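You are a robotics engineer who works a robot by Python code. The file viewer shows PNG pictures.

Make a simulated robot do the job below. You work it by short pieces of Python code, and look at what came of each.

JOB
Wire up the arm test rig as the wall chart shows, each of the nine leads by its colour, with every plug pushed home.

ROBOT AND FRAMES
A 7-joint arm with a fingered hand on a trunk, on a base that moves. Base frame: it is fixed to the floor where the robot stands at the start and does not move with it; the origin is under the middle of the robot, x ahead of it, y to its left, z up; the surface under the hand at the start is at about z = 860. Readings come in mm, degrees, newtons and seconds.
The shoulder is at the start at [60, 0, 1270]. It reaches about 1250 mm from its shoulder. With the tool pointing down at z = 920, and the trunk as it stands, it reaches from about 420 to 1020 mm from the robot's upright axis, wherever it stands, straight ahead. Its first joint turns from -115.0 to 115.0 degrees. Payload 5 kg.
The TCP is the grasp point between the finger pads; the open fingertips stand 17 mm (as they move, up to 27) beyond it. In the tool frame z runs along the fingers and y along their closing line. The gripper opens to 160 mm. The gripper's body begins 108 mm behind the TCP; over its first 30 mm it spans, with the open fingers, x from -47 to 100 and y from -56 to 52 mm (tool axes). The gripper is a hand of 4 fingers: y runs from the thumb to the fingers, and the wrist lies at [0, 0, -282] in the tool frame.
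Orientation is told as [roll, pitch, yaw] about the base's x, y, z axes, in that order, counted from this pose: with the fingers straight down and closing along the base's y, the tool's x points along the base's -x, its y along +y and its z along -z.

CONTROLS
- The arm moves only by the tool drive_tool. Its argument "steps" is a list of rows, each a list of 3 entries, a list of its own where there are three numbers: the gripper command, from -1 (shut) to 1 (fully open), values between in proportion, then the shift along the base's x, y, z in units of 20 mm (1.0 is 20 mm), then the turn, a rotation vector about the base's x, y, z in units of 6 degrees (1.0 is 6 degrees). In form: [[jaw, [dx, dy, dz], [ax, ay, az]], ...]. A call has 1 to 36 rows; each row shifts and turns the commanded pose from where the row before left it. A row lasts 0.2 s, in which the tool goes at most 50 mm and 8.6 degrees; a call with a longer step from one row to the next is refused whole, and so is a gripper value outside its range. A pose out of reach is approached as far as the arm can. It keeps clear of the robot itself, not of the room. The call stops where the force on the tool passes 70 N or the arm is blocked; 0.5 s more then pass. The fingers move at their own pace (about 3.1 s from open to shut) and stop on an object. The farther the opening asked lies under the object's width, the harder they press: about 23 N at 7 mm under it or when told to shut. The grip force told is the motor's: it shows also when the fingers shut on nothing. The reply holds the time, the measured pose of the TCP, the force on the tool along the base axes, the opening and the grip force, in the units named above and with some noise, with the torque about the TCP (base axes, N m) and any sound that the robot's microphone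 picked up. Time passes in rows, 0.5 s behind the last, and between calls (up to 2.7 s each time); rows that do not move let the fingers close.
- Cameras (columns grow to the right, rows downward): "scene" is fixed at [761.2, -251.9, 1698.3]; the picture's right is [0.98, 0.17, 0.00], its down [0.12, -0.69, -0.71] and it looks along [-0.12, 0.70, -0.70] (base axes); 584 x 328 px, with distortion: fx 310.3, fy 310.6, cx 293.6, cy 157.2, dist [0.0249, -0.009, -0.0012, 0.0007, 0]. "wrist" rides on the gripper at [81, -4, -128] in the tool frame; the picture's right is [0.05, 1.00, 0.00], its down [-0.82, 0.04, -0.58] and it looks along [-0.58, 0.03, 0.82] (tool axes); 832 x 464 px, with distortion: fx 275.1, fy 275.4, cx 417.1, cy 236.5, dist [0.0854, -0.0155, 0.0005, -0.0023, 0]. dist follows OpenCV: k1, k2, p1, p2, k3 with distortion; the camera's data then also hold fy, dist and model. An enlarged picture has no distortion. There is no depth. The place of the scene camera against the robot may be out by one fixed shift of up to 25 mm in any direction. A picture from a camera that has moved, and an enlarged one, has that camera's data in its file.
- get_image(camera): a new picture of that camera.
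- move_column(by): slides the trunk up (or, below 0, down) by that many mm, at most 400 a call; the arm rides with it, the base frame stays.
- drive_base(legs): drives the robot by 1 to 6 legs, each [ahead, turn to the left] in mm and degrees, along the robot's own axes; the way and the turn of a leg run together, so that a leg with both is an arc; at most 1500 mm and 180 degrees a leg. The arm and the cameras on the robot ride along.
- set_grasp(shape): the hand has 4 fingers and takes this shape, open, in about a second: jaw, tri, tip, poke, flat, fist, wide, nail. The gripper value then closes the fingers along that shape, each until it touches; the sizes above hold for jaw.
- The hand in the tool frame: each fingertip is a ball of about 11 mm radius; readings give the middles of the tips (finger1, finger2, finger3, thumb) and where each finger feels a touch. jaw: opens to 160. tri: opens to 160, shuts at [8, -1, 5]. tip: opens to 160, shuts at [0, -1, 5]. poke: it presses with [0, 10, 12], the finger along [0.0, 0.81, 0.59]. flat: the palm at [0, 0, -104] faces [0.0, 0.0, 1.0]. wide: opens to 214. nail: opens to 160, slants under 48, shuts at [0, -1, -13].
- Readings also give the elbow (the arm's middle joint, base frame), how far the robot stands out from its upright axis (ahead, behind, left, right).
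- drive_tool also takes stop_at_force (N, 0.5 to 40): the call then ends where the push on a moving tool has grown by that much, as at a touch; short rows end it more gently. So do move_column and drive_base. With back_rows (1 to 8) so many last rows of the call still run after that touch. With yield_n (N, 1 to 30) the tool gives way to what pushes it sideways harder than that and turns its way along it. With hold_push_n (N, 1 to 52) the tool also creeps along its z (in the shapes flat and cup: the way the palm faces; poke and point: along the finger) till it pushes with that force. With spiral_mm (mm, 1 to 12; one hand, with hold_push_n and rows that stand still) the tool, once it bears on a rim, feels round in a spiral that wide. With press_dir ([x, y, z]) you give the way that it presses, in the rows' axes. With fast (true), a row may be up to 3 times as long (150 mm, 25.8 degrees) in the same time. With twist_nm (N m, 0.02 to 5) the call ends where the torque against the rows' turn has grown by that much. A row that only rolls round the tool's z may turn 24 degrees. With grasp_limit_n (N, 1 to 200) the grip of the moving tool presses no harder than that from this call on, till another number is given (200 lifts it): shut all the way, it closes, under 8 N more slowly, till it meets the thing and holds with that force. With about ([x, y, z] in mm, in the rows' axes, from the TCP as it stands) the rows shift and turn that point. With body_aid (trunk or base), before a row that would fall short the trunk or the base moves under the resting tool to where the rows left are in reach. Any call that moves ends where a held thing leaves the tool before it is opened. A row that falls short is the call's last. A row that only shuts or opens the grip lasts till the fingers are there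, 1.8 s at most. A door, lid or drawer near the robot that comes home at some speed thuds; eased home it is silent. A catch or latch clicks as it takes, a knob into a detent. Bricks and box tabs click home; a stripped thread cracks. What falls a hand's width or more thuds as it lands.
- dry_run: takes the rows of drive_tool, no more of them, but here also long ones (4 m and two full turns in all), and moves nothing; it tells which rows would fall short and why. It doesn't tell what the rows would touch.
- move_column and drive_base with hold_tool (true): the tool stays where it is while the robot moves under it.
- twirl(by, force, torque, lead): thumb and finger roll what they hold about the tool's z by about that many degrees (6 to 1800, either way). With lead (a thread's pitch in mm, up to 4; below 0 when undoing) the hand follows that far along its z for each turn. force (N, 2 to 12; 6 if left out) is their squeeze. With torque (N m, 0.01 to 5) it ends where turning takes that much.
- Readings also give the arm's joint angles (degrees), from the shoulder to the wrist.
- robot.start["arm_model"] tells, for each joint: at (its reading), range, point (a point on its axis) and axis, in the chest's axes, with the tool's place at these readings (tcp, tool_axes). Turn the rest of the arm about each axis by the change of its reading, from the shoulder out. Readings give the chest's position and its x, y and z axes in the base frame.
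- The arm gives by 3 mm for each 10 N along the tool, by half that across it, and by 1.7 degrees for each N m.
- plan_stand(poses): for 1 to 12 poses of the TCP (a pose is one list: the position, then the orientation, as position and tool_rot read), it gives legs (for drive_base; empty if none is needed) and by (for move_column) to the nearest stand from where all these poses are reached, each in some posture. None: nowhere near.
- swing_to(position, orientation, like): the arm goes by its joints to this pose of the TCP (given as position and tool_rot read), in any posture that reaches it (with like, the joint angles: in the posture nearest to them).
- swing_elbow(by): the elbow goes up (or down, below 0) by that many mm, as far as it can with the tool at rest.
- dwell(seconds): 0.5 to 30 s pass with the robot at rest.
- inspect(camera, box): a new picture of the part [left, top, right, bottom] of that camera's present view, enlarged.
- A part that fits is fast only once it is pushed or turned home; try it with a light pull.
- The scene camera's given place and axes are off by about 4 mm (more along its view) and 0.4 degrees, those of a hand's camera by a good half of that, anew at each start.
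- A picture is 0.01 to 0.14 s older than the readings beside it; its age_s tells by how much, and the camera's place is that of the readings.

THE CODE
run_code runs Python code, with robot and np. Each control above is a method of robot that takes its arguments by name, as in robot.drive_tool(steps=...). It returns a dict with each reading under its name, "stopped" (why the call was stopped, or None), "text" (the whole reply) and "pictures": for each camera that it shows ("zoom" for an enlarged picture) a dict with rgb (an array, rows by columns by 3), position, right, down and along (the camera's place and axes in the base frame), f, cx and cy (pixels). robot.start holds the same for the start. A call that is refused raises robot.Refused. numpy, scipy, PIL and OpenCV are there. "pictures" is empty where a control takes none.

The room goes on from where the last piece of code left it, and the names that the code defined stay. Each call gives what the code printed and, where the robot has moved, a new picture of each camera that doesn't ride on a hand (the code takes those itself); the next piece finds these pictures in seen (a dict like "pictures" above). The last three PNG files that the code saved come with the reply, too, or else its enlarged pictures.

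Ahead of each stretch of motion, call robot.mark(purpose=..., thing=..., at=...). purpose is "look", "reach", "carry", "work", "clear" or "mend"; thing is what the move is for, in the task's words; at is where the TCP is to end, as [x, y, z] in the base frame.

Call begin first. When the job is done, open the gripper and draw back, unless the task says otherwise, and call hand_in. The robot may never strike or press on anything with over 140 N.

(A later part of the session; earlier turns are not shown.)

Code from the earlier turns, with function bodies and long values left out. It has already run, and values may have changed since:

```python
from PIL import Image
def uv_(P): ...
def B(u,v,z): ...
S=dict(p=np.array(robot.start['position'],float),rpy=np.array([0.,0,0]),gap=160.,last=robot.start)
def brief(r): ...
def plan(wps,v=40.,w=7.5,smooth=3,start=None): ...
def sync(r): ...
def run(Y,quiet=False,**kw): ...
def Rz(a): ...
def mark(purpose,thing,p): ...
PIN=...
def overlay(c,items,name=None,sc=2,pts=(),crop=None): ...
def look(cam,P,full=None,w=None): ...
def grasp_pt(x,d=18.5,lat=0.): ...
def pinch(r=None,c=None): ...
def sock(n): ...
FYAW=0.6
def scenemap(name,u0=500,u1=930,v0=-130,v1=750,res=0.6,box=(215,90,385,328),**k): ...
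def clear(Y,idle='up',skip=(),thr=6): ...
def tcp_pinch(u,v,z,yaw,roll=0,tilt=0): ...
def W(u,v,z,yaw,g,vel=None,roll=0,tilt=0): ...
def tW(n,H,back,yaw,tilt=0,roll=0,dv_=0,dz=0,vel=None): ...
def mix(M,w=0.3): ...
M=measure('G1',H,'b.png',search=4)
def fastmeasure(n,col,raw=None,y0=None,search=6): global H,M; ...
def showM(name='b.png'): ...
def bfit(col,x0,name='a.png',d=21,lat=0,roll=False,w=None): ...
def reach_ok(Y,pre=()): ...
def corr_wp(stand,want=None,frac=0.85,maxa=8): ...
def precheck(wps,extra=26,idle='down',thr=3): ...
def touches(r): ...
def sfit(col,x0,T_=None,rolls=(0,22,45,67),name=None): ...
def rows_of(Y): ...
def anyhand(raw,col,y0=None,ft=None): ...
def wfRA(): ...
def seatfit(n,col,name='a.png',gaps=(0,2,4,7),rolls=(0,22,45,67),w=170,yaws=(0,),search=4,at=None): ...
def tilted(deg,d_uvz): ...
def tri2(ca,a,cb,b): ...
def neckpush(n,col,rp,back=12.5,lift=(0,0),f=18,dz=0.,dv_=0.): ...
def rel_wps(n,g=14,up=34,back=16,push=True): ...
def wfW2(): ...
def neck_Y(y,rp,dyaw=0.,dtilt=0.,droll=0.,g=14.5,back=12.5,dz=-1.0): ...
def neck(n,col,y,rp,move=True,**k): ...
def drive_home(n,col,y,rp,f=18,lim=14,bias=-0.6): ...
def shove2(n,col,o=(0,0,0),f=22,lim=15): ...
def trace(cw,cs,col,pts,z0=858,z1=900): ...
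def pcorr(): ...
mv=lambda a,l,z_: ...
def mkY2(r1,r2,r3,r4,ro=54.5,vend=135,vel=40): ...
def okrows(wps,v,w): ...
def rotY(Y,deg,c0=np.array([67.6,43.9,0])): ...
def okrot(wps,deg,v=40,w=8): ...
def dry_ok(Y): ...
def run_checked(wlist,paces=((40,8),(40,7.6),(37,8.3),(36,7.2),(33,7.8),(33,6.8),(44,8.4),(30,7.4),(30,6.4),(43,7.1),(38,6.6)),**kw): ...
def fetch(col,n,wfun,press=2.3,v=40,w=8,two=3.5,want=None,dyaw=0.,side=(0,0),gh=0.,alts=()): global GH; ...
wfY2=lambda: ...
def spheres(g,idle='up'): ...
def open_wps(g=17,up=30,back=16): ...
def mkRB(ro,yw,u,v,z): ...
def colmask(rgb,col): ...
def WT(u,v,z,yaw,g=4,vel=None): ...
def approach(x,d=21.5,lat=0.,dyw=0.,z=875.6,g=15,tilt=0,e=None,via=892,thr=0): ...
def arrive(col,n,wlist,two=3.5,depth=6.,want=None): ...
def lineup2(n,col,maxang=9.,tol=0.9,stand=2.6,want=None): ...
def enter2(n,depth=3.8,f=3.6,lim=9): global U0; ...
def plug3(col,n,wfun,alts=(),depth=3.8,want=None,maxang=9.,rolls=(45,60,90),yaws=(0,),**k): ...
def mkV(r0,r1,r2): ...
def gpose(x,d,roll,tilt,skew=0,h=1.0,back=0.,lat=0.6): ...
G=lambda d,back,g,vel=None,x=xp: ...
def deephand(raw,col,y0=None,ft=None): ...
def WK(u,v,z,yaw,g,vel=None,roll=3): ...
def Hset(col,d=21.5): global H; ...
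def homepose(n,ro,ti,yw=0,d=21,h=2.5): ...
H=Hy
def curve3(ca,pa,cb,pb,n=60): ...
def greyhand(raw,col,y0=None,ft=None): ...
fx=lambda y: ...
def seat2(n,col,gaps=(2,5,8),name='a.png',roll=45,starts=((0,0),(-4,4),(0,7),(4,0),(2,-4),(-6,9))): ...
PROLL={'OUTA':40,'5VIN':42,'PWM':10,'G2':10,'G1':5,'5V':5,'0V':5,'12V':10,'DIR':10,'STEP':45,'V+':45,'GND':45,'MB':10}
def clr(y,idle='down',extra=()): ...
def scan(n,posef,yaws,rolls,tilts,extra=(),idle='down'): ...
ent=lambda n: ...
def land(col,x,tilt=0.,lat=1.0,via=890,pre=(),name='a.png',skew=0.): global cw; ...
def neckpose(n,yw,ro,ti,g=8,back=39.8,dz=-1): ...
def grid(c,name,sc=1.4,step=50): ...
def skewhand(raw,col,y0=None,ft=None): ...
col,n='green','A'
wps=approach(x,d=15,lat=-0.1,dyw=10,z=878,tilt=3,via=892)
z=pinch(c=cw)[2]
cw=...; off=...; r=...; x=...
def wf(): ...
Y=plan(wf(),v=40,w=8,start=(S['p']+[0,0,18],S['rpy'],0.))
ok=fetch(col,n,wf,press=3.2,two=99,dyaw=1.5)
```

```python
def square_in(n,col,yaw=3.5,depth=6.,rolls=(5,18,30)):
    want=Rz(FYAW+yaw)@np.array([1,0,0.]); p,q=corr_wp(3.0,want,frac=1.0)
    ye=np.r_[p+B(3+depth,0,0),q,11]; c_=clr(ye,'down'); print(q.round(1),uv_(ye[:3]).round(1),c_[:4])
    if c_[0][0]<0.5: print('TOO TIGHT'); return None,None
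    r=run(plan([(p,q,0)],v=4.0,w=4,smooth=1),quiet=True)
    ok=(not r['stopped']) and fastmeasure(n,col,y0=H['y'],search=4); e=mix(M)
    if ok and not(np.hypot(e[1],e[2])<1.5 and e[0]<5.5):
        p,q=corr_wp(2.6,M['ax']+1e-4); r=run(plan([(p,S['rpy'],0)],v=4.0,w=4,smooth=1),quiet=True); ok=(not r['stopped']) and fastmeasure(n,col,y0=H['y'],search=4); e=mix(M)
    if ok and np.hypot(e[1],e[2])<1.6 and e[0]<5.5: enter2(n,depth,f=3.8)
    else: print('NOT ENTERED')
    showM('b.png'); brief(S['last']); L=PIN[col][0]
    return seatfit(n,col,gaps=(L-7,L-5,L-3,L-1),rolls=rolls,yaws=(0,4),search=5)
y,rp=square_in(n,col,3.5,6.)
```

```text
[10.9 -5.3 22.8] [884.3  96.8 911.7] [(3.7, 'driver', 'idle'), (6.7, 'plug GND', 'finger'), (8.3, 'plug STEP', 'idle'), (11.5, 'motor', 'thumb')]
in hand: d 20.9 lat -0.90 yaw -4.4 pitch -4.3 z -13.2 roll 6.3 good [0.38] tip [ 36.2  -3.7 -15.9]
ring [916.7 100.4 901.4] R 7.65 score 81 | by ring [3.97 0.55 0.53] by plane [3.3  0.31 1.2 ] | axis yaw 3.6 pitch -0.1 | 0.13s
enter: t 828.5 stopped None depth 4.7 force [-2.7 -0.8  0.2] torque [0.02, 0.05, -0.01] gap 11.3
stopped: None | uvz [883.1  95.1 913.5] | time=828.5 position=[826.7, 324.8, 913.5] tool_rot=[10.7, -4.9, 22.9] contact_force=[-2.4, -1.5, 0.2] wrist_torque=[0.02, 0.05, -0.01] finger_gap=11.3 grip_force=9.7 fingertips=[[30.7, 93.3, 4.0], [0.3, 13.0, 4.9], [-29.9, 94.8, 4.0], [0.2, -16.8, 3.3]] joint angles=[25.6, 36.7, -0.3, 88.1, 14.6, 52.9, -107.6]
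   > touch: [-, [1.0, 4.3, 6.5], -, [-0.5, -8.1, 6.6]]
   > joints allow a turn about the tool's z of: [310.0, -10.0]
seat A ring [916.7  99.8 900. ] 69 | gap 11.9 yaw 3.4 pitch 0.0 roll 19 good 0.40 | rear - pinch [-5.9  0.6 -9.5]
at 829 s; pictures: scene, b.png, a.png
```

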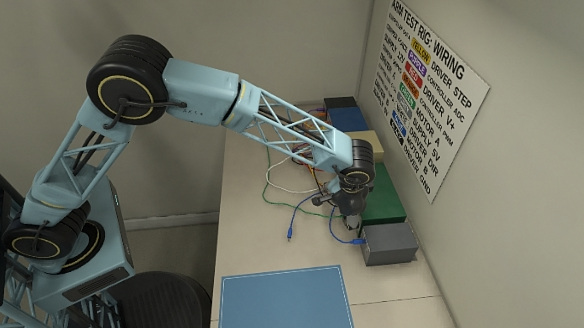

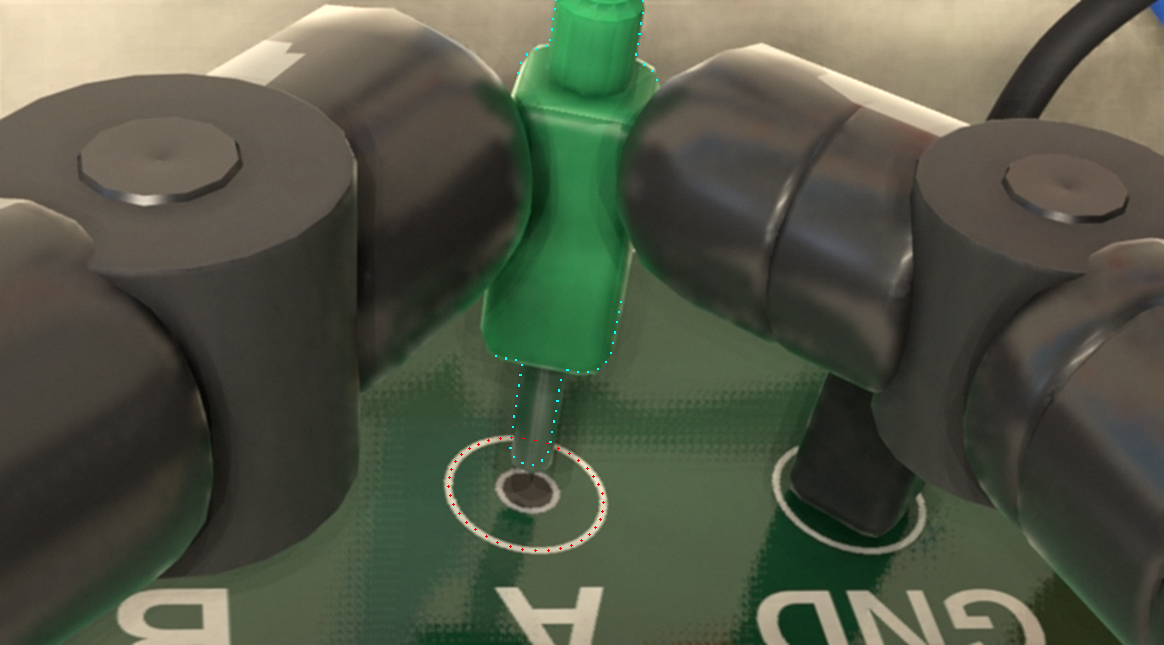

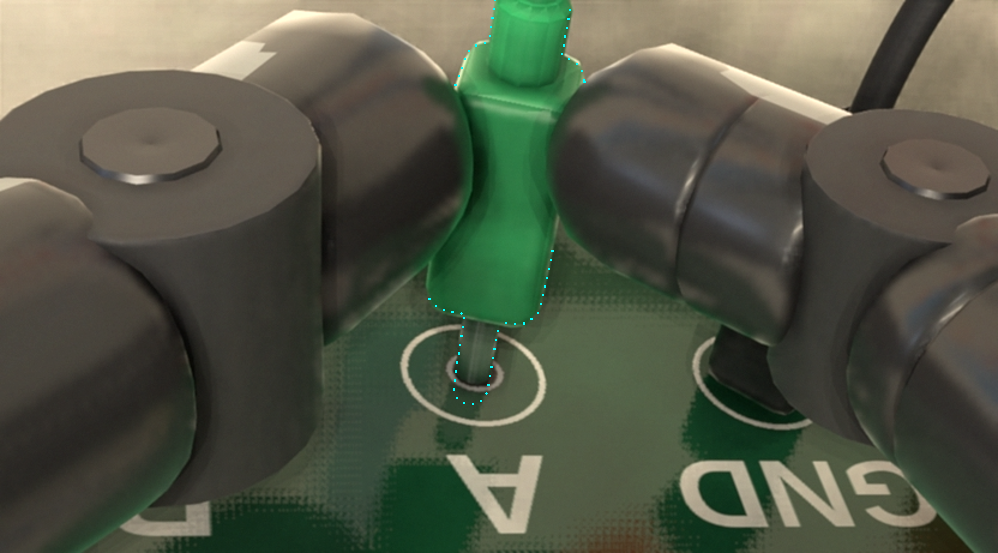

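```python
fasthand=anyhand
sync(S['last']); S['p']=S['p']+B(0.4,0,0)
y,rp=neck(n,col,y,rp,dyaw=-1.5,droll=2.5,dtilt=0)
y2,rp2=seat2(n,col,gaps=(9,12),roll=y[5],starts=((0,0),(4,2),(8,4),(2,6),(-3,3)),name='b.png')
brief(S['last'])
```

```text
clear: {'driver': (4.5, 'idle', 8), 'plug STEP': (3.9, 'idle', 8)} of 9
behind 831.4 None [None, None, None, None] [ 0.6 -0.3  0.6]
seat A ring [916.7  99.8 899. ] 69 | gap 13.5 yaw 3.3 pitch 0.8 roll 19 good 0.42 | rear - pinch [11.1 -0.1  0.3]
[([11.3, -0.2, -0.1, 1.2, 7.0, 19.7], 0.4), ([10.7, -0.2, -0.1, 0.3, 9.1, 19.6], 0.38), ([9.0, -0.2, -0.1, -0.7, 12.2, 19.8], 0.36), ([12.8, -0.3, -0.2, 1.2, 2.0, 23.0], 0.33)]
ring [916.7  99.8 899. ] pinch [864.9  97.  898. ] rear-pinch [13.4  1.5 -3.8]
stopped: None | uvz [865.3  96.2 904. ] | time=831.4 position=[809.3, 321.1, 904.0] tool_rot=[13.5, -5.1, 21.2] contact_force=[0.6, -0.1, 0.6] wrist_torque=[0.0, 0.0, 0.0] finger_gap=0.0 grip_force=12.8 fingertips=[[29.9, 119.1, -10.2], [0.6, 10.3, 7.0], [-30.1, 118.7, -9.6], [0.6, -13.7, 4.7]] joint angles=[27.7, 35.6, 1.3, 92.1, 17.4, 50.4, -109.1]
   > mean force: [-0.39, -0.12, 0.16]
   > joints allow a turn about the tool's z of: [310.0, 0.0]
at 831 s; pictures: scene, a.png, b.png
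```

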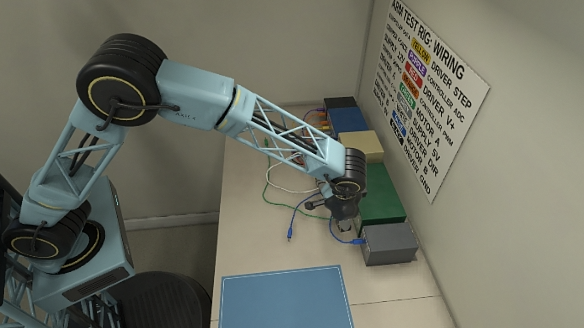

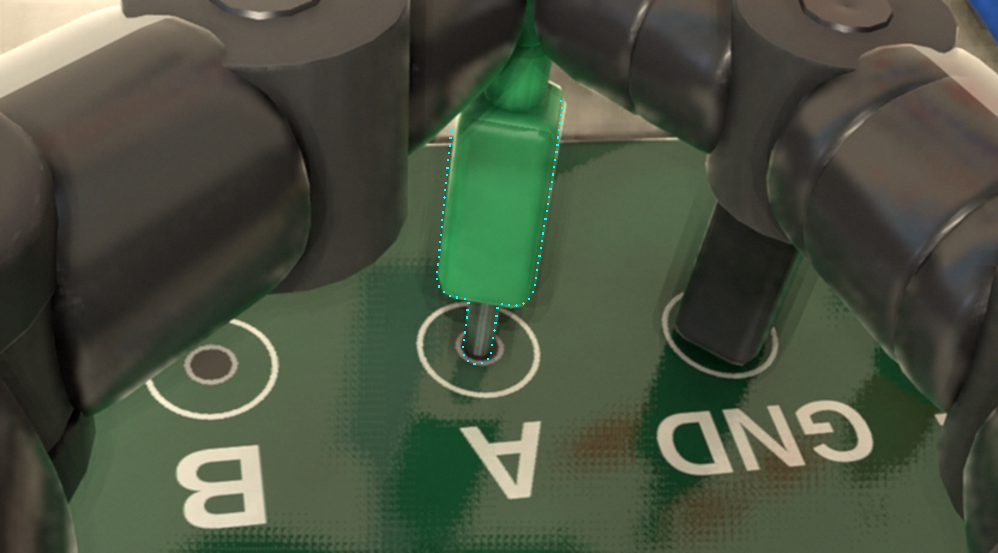

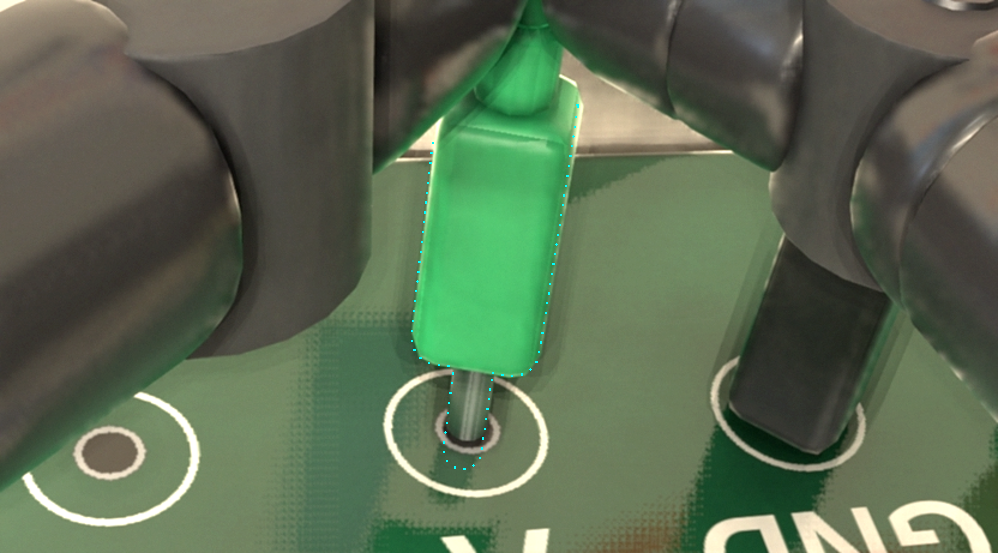

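```python
mark('work','green plug into DRIVER A',S['p']+B(16,2,3))
y,rp=drive_home(n,col,y2,rp2+[0,0,2.2]); brief(S['last'])
```

```text
line up 1.7 3.1 ahead 9.0
in line 832.8 None [-8.3 -0.8  0.7]
seat A ring [916.7 100.  900.7] 49 | gap 6.8 yaw 1.8 pitch -0.3 roll 14 good 0.45 | rear - pinch [ 9.1  0.2 -0.5]
press 834.7 None [-11.9  -0.9   1.2] [None, None, None, [-9.0, -5.9, 5.6]] SNAP
seat A ring [916.7 100.2 901.6] 36 | gap 0.9 yaw 0.4 pitch -0.1 roll 14 good 0.44 | rear - pinch [8.4 0.5 0.1]
stopped: None | uvz [878.2  99.1 906.1] | time=834.7 position=[820.9, 327.3, 906.1] tool_rot=[13.6, -4.8, 21.3] contact_force=[-11.2, -4.0, 1.2] wrist_torque=[-0.01, 0.1, -0.03] finger_gap=0.0 grip_force=13.8 fingertips=[[30.1, 94.8, 4.6], [0.6, 10.3, 7.0], [-29.1, 93.1, 5.4], [0.0, -11.7, 4.7]] joint angles=[27.5, 37.0, 1.2, 89.2, 17.0, 52.1, -108.3]
   > mean force: [-11.75, -4.33, 1.18]
   > touch: [-, -, -, [-9.0, -5.9, 5.6]]
   > joints allow a turn about the tool's z of: [310.0, 0.0]
   > heard: snap
at 835 s; pictures: scene, b.png, a.png
```

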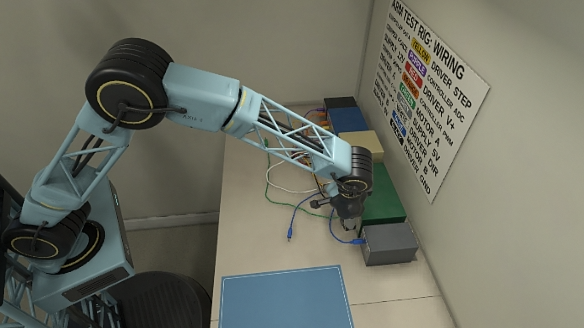

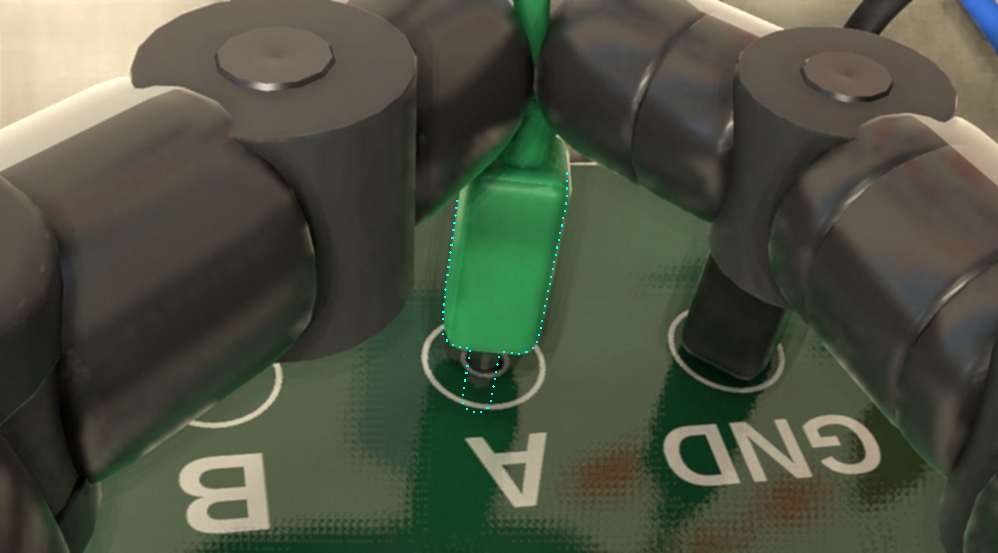

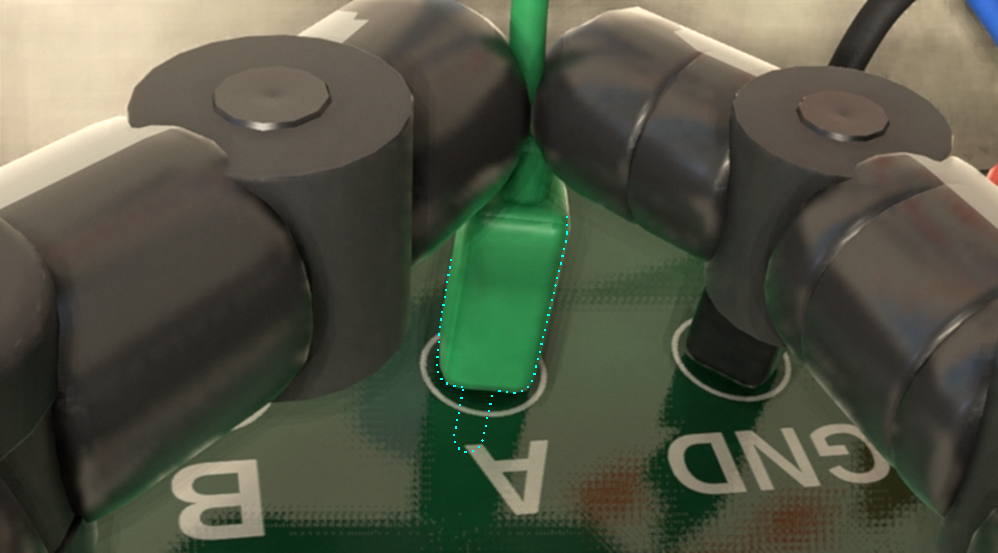

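```python
PROLL['A']=14
for k in range(2): seatfit('A','green',None,gaps=(0,2),rolls=(10,20),w=120)
seatfit('GND','black','b.png',gaps=(0,2),rolls=(30,45),w=120)
T=scenemap('m.png')
xs=sfit('blue',[711,57,-103],name='a.png')
print(robot.start['arm_model'] if False else [ (j['range']) for j in robot.start['arm_model']['joints']] if isinstance(robot.start['arm_model'],dict) and 'joints' in robot.start['arm_model'] else robot.start['arm_model'])
print(S['last']['text'])
```

```text
seat A ring [916.7 100.2 901.6] 39 | gap 0.9 yaw 0.5 pitch 0.0 roll 13 good 0.44 | rear - pinch [8.3 0.5 0. ]
seat A ring [916.7 100.2 901.6] 41 | gap 0.9 yaw 0.5 pitch 0.1 roll 13 good 0.44 | rear - pinch [8.3 0.5 0. ]
seat GND ring [916.4 134.1 901.7] 35 | gap -1.5 yaw 0.2 pitch -0.0 roll 32 good 0.38 | rear - pinch [10.4 34.7  0.3]
scene fit blue [ 710.9   59.8  867.1 -106.1    0.    -9.4] [(0.48, -6), (0.46, 7), (0.32, -35), (0.49, -9)]
{'at': [18.69, 20.63, 20.52, 112.63, -9.43, 48.32, -83.09], 'range': [[-112.0, 112.0], [-18.0, 155.0], [-147.0, 147.0], [2.0, 147.0], [-164.0, 164.0], [-115.0, 115.0], [-172.0, 172.0]], 'point': [[59.9, -0.1, -99.9], [59.9, -0.1, 0.1], [109.9, -17.0, 140.2], [267.2, -54.2, 453.0], [405.6, -44.5, 386.9], [637.9, -16.1, 178.6], [638.0, -16.0, 108.6]], 'axis': [[0.0001, 0.0001, -1.0], [0.3204, 0.9473, 0.0001], [0.3337, -0.1129, 0.9359], [-0.0107, 0.9923, 0.1235], [0.7417, 0.0907, -0.6646], [-0.1204, 0.9927, 0.0012], [0.0003, 0.0012, -1.0]], 'slides': [False, False, False, False, False, False, False], 'tcp': [638.0, -15.7, -103.1], 'tool_axes': [[-1.0, -0.0001, -0.0003], [-0.0001, 1.0, 0.0012], [0.0003, 0.0012, -1.0]]}
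time: 834.7
position: [820.9, 327.3, 906.1]
tool_rot: [13.6, -4.8, 21.3]
contact_force: [-11.2, -4.0, 1.2]
mean force: [-11.75, -4.33, 1.18]
wrist_torque: [-0.01, 0.1, -0.03]
finger_gap: 0.0
grip_force: 13.8
shape: tip
fingertips: [[30.1, 94.8, 4.6], [0.6, 10.3, 7.0], [-29.1, 93.1, 5.4], [0.0, -11.7, 4.7]]
touch: [-, -, -, [-9.0, -5.9, 5.6]]
joint angles: [27.5, 37.0, 1.2, 89.2, 17.0, 52.1, -108.3]
elbow: [441.3, 157.6, 1416.8]
joints allow a turn about the tool's z of: [310.0, 0.0]
trunk travel left (down, up): [-398.0, 592.0]
robot x, y, heading: [67.5, 43.9, 40.5]
stands out: [830.0, 310.0, 370.0, 397.0]
chest position: [67.7, 44.0, 1042.2]
chest axes: [[0.7619, 0.6477, 0.0005], [-0.6477, 0.7619, -0.0002], [-0.0005, -0.0002, 1.0]]
heard: snap
at 835 s; pictures: b.png, m.png, a.png
```

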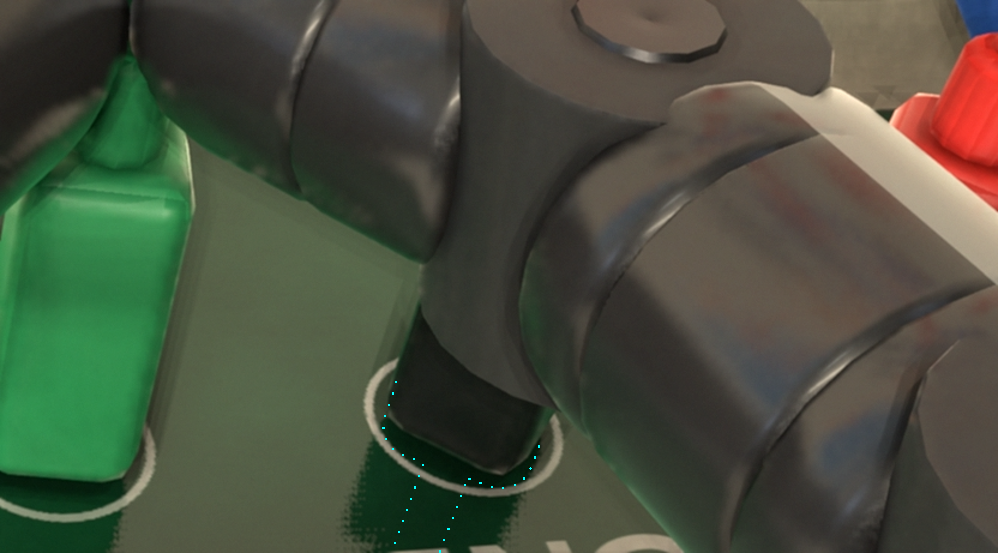

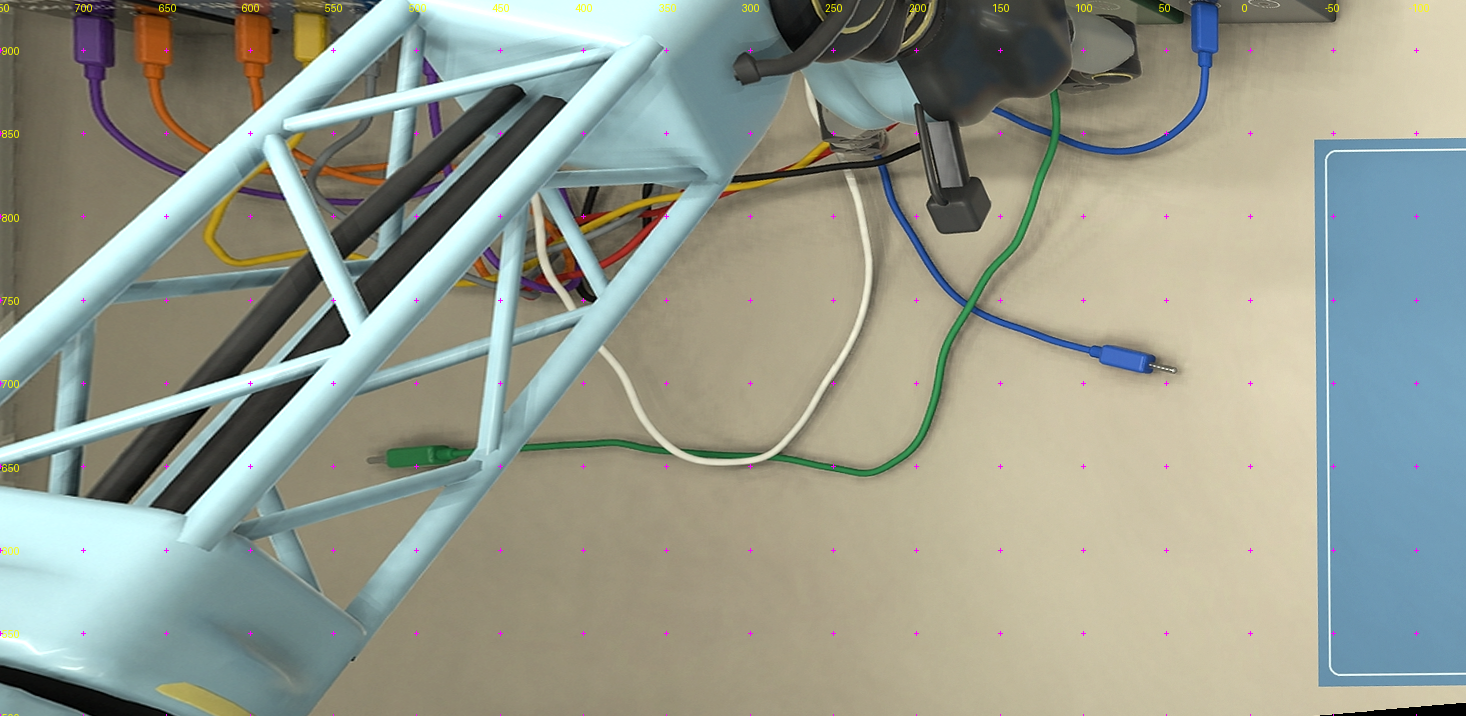

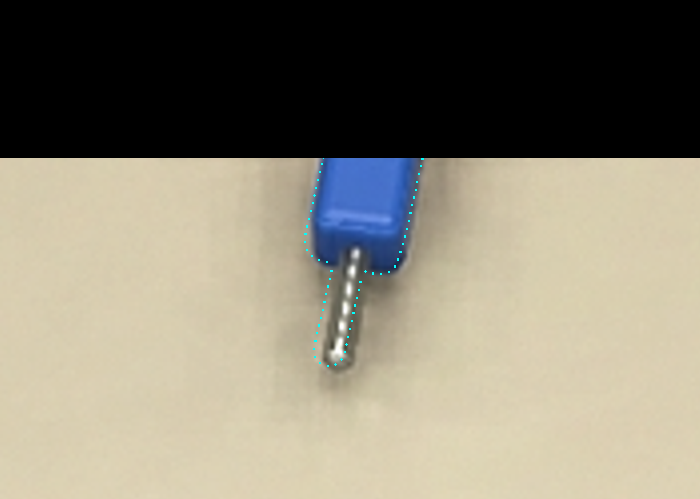

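```python
Hset('blue',20.5); H['tip'][2]=-14.3; H['tip'][1]=-0.6-36.5*np.sin(np.radians(5.5))
sync(S['last'])
def tryp(n_,yw,ro,ti):
    wps=[W(840,95,940,5,11,roll=12,tilt=4),tW(n_,H,20,yw,ti,ro,dz=28),tW(n_,H,7,yw,ti,ro),tW(n_,H,-6,yw,ti,ro),(lambda p,q:(p,q,0))(*tcp_pinch(*(sock(n_)+[-52,-2,-2]),yw-2,ro+2.5,ti)),(lambda p,q:(p,q,0))(*tcp_pinch(*(sock(n_)+[-34,0,1]),yw-2,ro+2.5,ti))]
    t=robot.dry_run(steps=rows_of(plan(wps,v=30,w=7)))['text']; print(n_,yw,ro,ti,t.split('\nfingertips')[0][:420])
for n_ in ('B','MA'):
    for yw,ro in ((8,11),(10,11),(12,11)): tryp(n_,yw,ro,4)
tryp('MA',0,47,0); tryp('MA',3,47,2); tryp('MA',7,20,4)
```

```text
B 8 11 4 every row is in reach
B 10 11 4 every row is in reach
B 12 11 4 every row is in reach
MA 8 11 4 every row is in reach
MA 10 11 4 every row is in reach
MA 12 11 4 every row is in reach
MA 0 47 0 every row is in reach
MA 3 47 2 every row is in reach
MA 7 20 4 every row is in reach
at 835 s; pictures: scene
```

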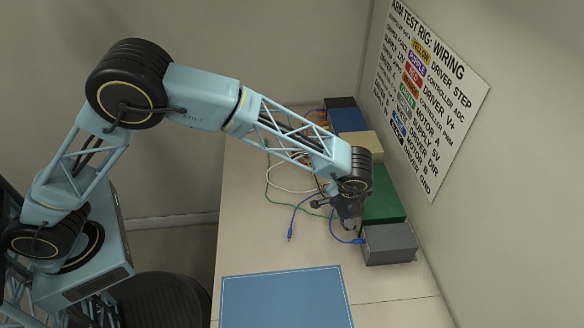

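```python
col,n='blue','B'
w1=rel_wps('A'); Y1=plan(w1,v=22,w=6,smooth=1); print([clr(y_,'both')[:2] for y_ in Y1[1::2]])
g_=grasp_pt(xs,21.3)+[3,2]; yw=xs[3]+10
w2=[W(795,88,950,-20,15,roll=7,tilt=3),W(738,83,935,-75,15,tilt=3),W(g_[0],g_[1],903,yw,15,18,tilt=3)]
Y2=plan(w2,v=42,w=8.2,start=(Y1[-1,:3],Y1[-1,3:6],Y1[-1,6])); print(len(Y2)); bad=clear(Y2,'both',thr=14)
okr=reach_ok(np.vstack([Y1[:1],Y1[-1:],Y2[1:],np.r_[Y2[-1,:2],879,Y2[-1,3:]]]))
if okr and all(b[0]>4 for b in bad.values()):
    mark('clear','green plug at DRIVER A',Y1[-1,:3]); r=run(Y1,quiet=True); print(r['time'],r['stopped'],uv_(r['contact_force']).round(1),touches(r))
    if not r['stopped']:
        yA,_=seatfit('A','green','b.png',gaps=(0,2),rolls=(10,20),w=170)
        mark('reach','blue plug',w2[-1][0]); r=run_checked([w2],paces=((42,8.2),(40,8),(37,8.3),(36,7.2)))
        S['p']=np.array(r['position'])+[0,0,0.8]
        x,off,dy,cw=bfit(col,np.r_[xs[:2]+[3,2],866.2,xs[3],0,0],'a.png',d=21.5,roll=True,w=200)
        im=robot.get_image(camera='wrist')['pictures']['wrist']
        Image.fromarray(np.clip(np.asarray(im['rgb'])*1.2,0,255).astype(np.uint8)).resize((1248,696),Image.BICUBIC).save('w.png')
```

```text
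[[(-1.5, 'plug A', 'thumb'), (6.6, 'plug STEP', 'idle')], [(4.7, 'plug A', 'thumb'), (8.0, 'plug GND', 'nail')], [(28.1, 'driver', 'idle'), (28.2, 'plug A', 'nail')]]
16
clear: {} of 16
836.8 None [0.2 0.7 0.2] [None, None, None, None]
seat A ring [916.7 101.1 899.5] 41 | gap 0.6 yaw 0.2 pitch 0.6 roll 13 good 0.44 | rear - pinch [ 26.9   8.2 -34. ]
pace 42 8.2 15
stopped: None | uvz [723.   80.8 908.5] | time=840.2 position=[676.1, 268.7, 908.5] tool_rot=[-0.2, -3.4, -80.8] contact_force=[-0.3, -1.2, -0.5] wrist_torque=[-0.01, 0.04, -0.02] finger_gap=14.6 grip_force=0.1 fingertips=[[29.2, 124.6, -15.1], [-0.8, 17.8, 6.2], [-30.1, 124.8, -14.6], [0.4, -20.1, 4.0]] joint angles=[-3.7, 26.3, -30.0, 111.4, 12.8, 46.8, -1.6]
   > joints allow a turn about the tool's z of: [140.0, -170.0]
   err [ 3.6 -0.8  0.6] rows 15
bench fit blue [ 7.114e+02  6.330e+01  8.657e+02 -1.043e+02 -0.000e+00  5.000e-01] good 0.55 off [-4.9  3.1] = ahead/left [-1.8 -5.6] dyaw -8.4 pinch [721.7  81.1 901.8]
at 840 s; pictures: scene, b.png, a.png, w.png
```

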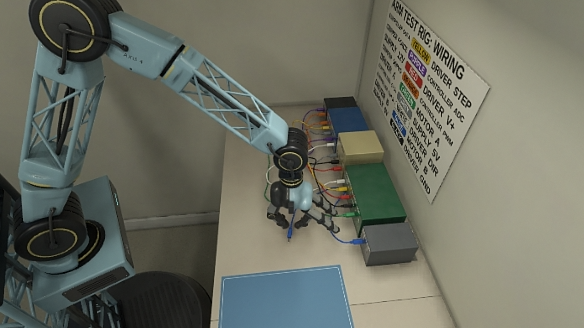

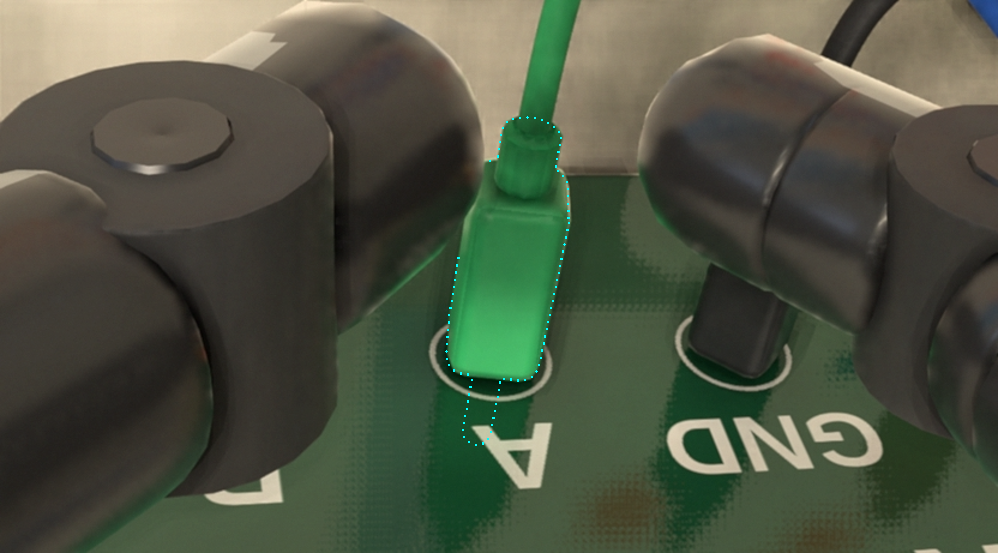

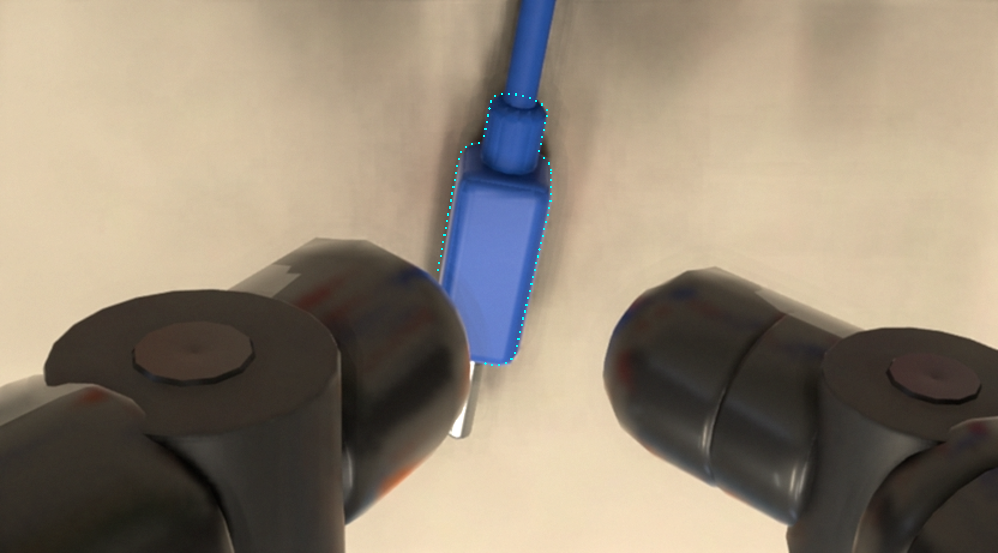

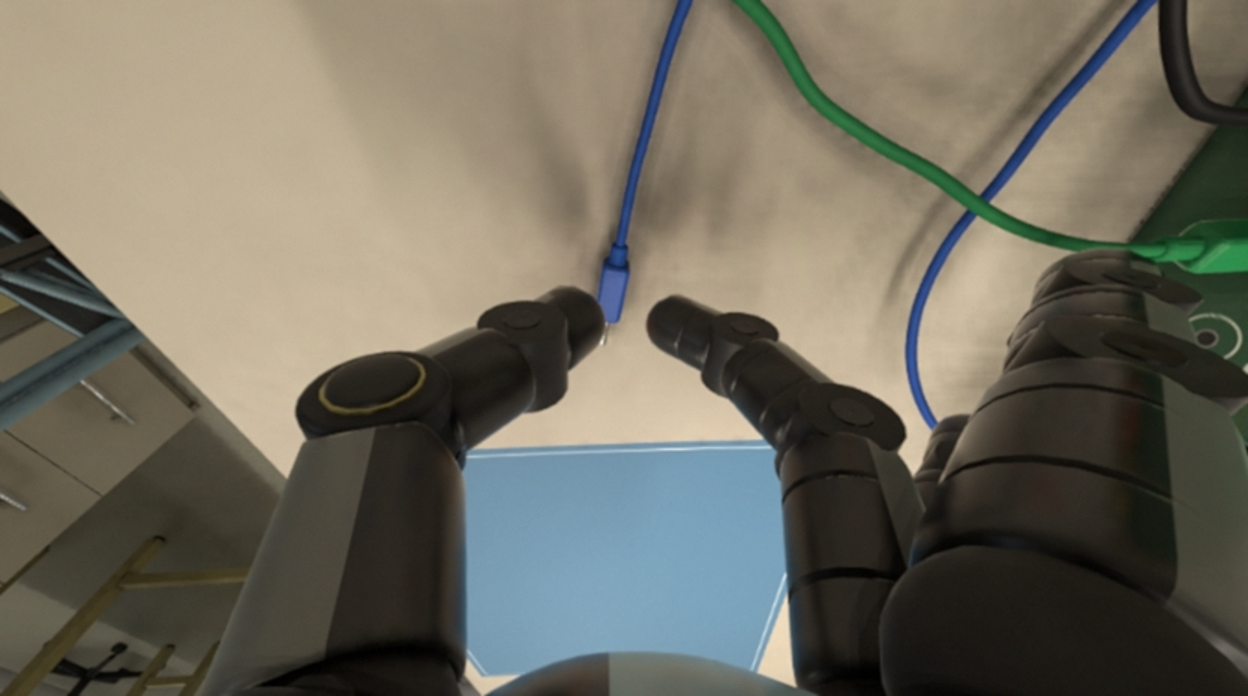

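```python
x=land(col,x,tilt=3,skew=5.5)
im=robot.get_image(camera='wrist')['pictures']['wrist']
Image.fromarray(np.clip(np.asarray(im['rgb'])*1.2,0,255).astype(np.uint8)).resize((1248,696),Image.BICUBIC).save('w.png')
c=look('scene',[820,90,880],w=50); overlay(c,[],'b.png',1.8)
Hset('blue',21); H['tip'][2]=-15.3; H['tip'][1]=-0.8-37*np.sin(np.radians(4.3)); SKEW=-4.5
def wf(): return [W(722,55,918,-88,0,tilt=3),W(752,8,935,-48,0,tilt=3),W(805,8,942,0,0,tilt=3,roll=6),tW(n,H,24,8.5,4.5,10,dz=26,dv_=-14,vel=22),tW(n,H,9,8.5,4.5,10,dz=7,vel=14),tW(n,H,7,8.5,4.5,10,vel=6)]
print(precheck(wf()))
Y=plan(wf(),v=40,w=8,start=(S['p']+[0,0,18],S['rpy'],0.))
for y_ in Y[-8:]: print(uv_(y_[:3]).round(0),clr(np.r_[y_[:6],11],'down')[:3])
```

```text
bench fit blue [ 7.137e+02  6.380e+01  8.649e+02 -1.036e+02 -3.000e-01  1.700e+00] good 0.48 off [-0.  -0.1] = ahead/left [ 0.1 -0. ] dyaw -5.0 pinch [719.7  84.6 876.9]
stopped: stopped in row 3: the force on the tool changed by as much as was asked; the commanded pose now lies on the row's line, as far along as the tool got | uvz [719.3  83.7 880.1] | time=843.1 position=[671.7, 270.5, 880.1] tool_rot=[-0.2, -3.6, -83.5] contact_force=[0.4, -0.2, 1.3] wrist_torque=[0.0, -0.02, -0.03] finger_gap=15.8 grip_force=0.1 fingertips=[[29.2, 124.6, -15.1], [-0.8, 17.8, 6.2], [-30.1, 124.8, -14.6], [0.4, -20.1, 4.0]] joint angles=[-3.5, 28.3, -29.4, 112.7, 14.6, 43.9, 0.1]
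   > touch: [-, -, -, [8.0, -22.5, 18.8]]
   > joints allow a turn about the tool's z of: [140.0, -160.0]
   > stopped in row 3: the force on the tool changed by as much as was asked; the commanded pose now lies on the row's line, as far along as the tool got
   err [0. 0. 0.] rows 3
bench fit blue [ 713.4   62.9  865.5 -103.3   -0.     1.6] good 0.47 off [-0.  -0.7] = ahead/left [0.6 0.1] dyaw -4.6 pinch [719.4  84.2 874.6]
clear: {'plug V+': (8.5, 'idle', 20)} of 21
22 rows
True
[812.  15. 945.] [(50.8, 'plug A', 'idle'), (54.5, 'plug GND', 'idle'), (62.7, 'driver', 'idle')]
[827.  25. 943.] [(47.0, 'plug GND', 'idle'), (48.1, 'plug MB', 'nail'), (49.3, 'plug A', 'idle')]
[843.  37. 940.] [(33.5, 'plug MB', 'nail'), (39.5, 'plug GND', 'idle'), (43.1, 'driver', 'idle')]
[855.  48. 935.] [(27.4, 'plug MB', 'nail'), (33.1, 'plug GND', 'idle'), (33.2, 'driver', 'idle')]
[864.  56. 927.] [(23.6, 'plug MB', 'thumb'), (24.3, 'plug A', 'nail'), (25.2, 'plug V+', 'idle')]
[869.  60. 920.] [(15.5, 'plug V+', 'idle'), (16.1, 'plug A', 'nail'), (19.0, 'plug MB', 'thumb')]
[872.  61. 915.] [(10.2, 'plug V+', 'idle'), (12.9, 'plug A', 'nail'), (15.7, 'plug MB', 'thumb')]
[872.  61. 913.] [(8.4, 'plug V+', 'idle'), (12.8, 'plug A', 'nail'), (14.2, 'plug MB', 'thumb')]
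at 843 s; pictures: scene, a.png, w.png, b.png
```

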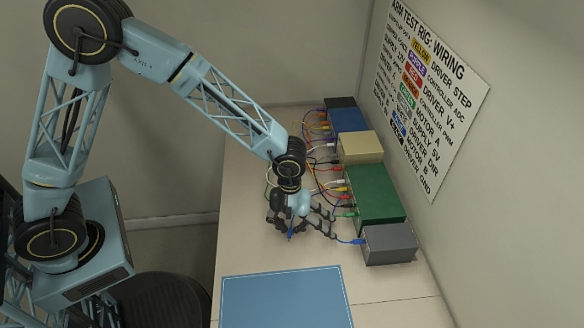

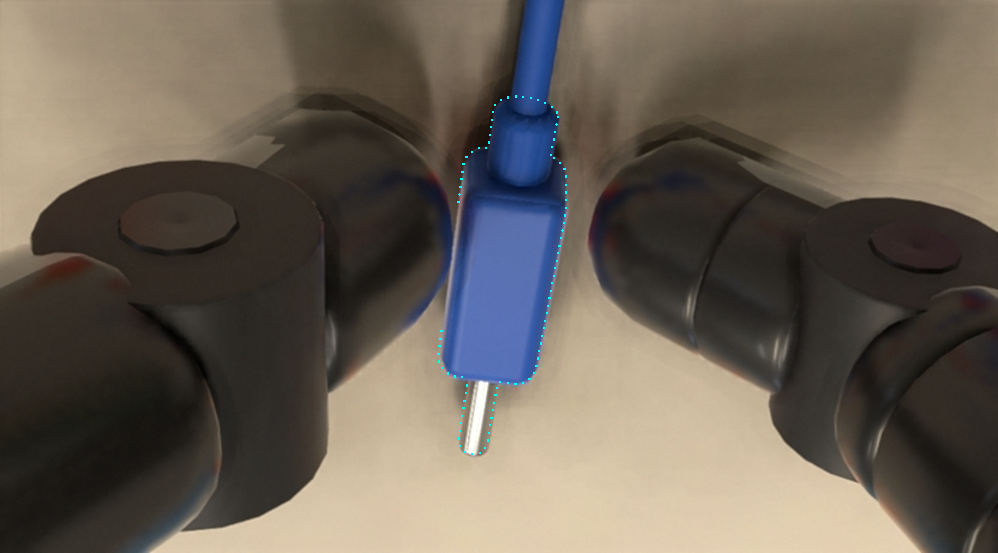

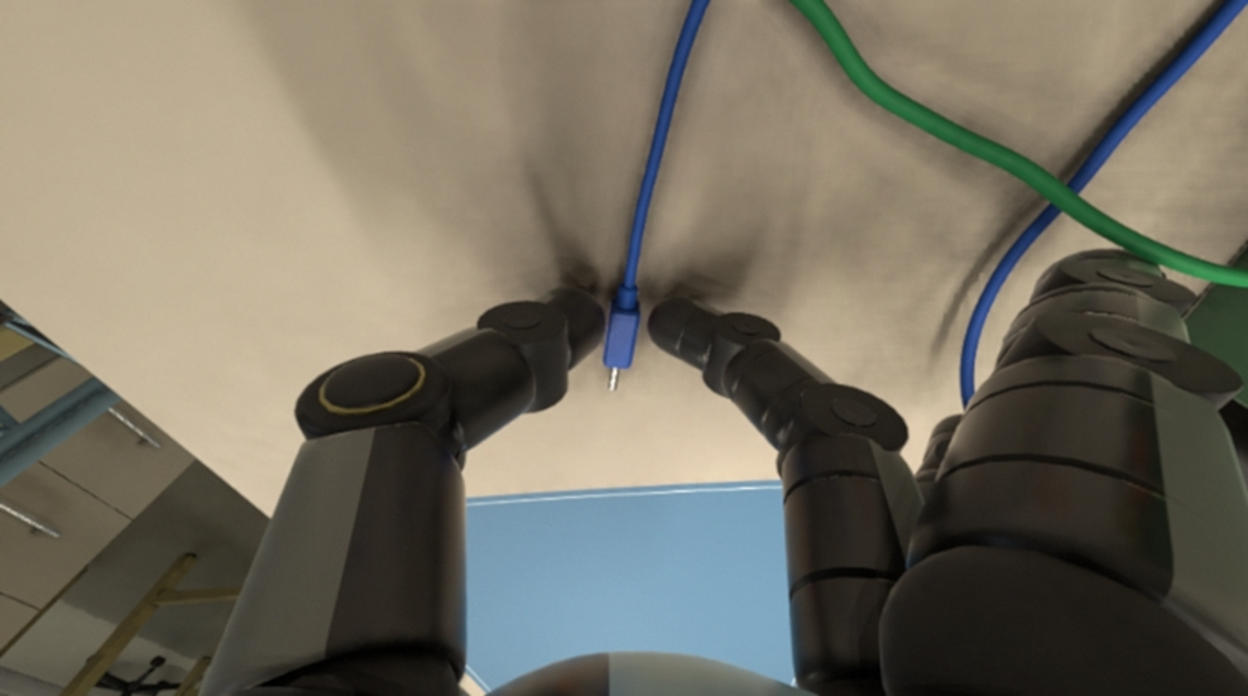

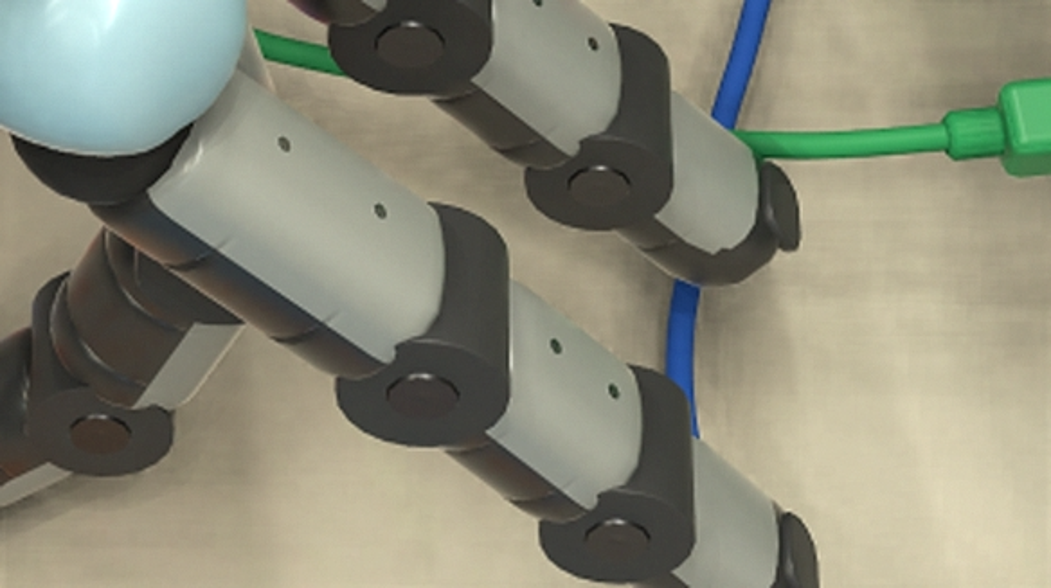

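```python
fasthand=skewhand
ok=fetch(col,n,wf,press=3.2,two=99,dyaw=3.0,side=(-0.2,-0.8))
print(ok); showM('b.png'); brief(S['last'])
im=robot.get_image(camera='wrist')['pictures']['wrist']
Image.fromarray(np.clip(np.asarray(im['rgb'])*1.2,0,255).astype(np.uint8)).resize((1248,696),Image.BICUBIC).save('w.png')
```

```text
lifted: t 845.2 stopped None gap 11.7 grip 8.8 [[30.3, 95.3, 5.6], [-0.2, 13.1, 4.2], [-29.3, 94.0, 5.2], [0.1, -16.9, 3.1]] [None, [0.1, 4.7, 5.2], None, [-0.9, -7.3, 7.1]]
pace 40 8 21
carried: t 849.9 stopped None gap 11.7 grip 9.0 force [ 0.4 -0.5 -0.1] [None, [0.6, 4.6, 5.6], None, [-1.9, -6.6, 7.5]] [[30.3, 95.3, 5.6], [-0.2, 13.1, 4.2], [-29.3, 94.0, 5.2], [0.1, -16.9, 3.1]]
in hand: d 21.9 lat -0.76 yaw -4.4 pitch -4.0 z -13.1 roll 6.5 good [0.47, 0.46, 0.47, 0.46, 0.47] tip [ 37.3  -3.6 -15.8]
ring [917.1  66.5 900.4] R 7.77 score 72 | by ring [ 4.89 -0.32 -0.12] by plane [ 6.18  0.12 -1.41] | axis yaw 4.5 pitch -0.1 | 0.40s
True
stopped: None | uvz [873.2  62.  915.3] | time=849.9 position=[825.9, 290.2, 915.3] tool_rot=[10.1, -4.5, 24.1] contact_force=[0.5, -0.4, -0.1] wrist_torque=[0.01, -0.02, -0.03] finger_gap=11.7 grip_force=9.0 fingertips=[[30.3, 95.3, 5.6], [-0.2, 13.1, 4.2], [-29.3, 94.0, 5.2], [0.1, -16.9, 3.1]] joint angles=[26.2, 35.9, -3.0, 89.4, 15.8, 53.5, -112.0]
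   > touch: [-, [0.6, 4.6, 5.6], -, [-1.9, -6.6, 7.5]]
   > joints allow a turn about the tool's z of: [310.0, -10.0]
at 850 s; pictures: scene, b.png, w.png
```

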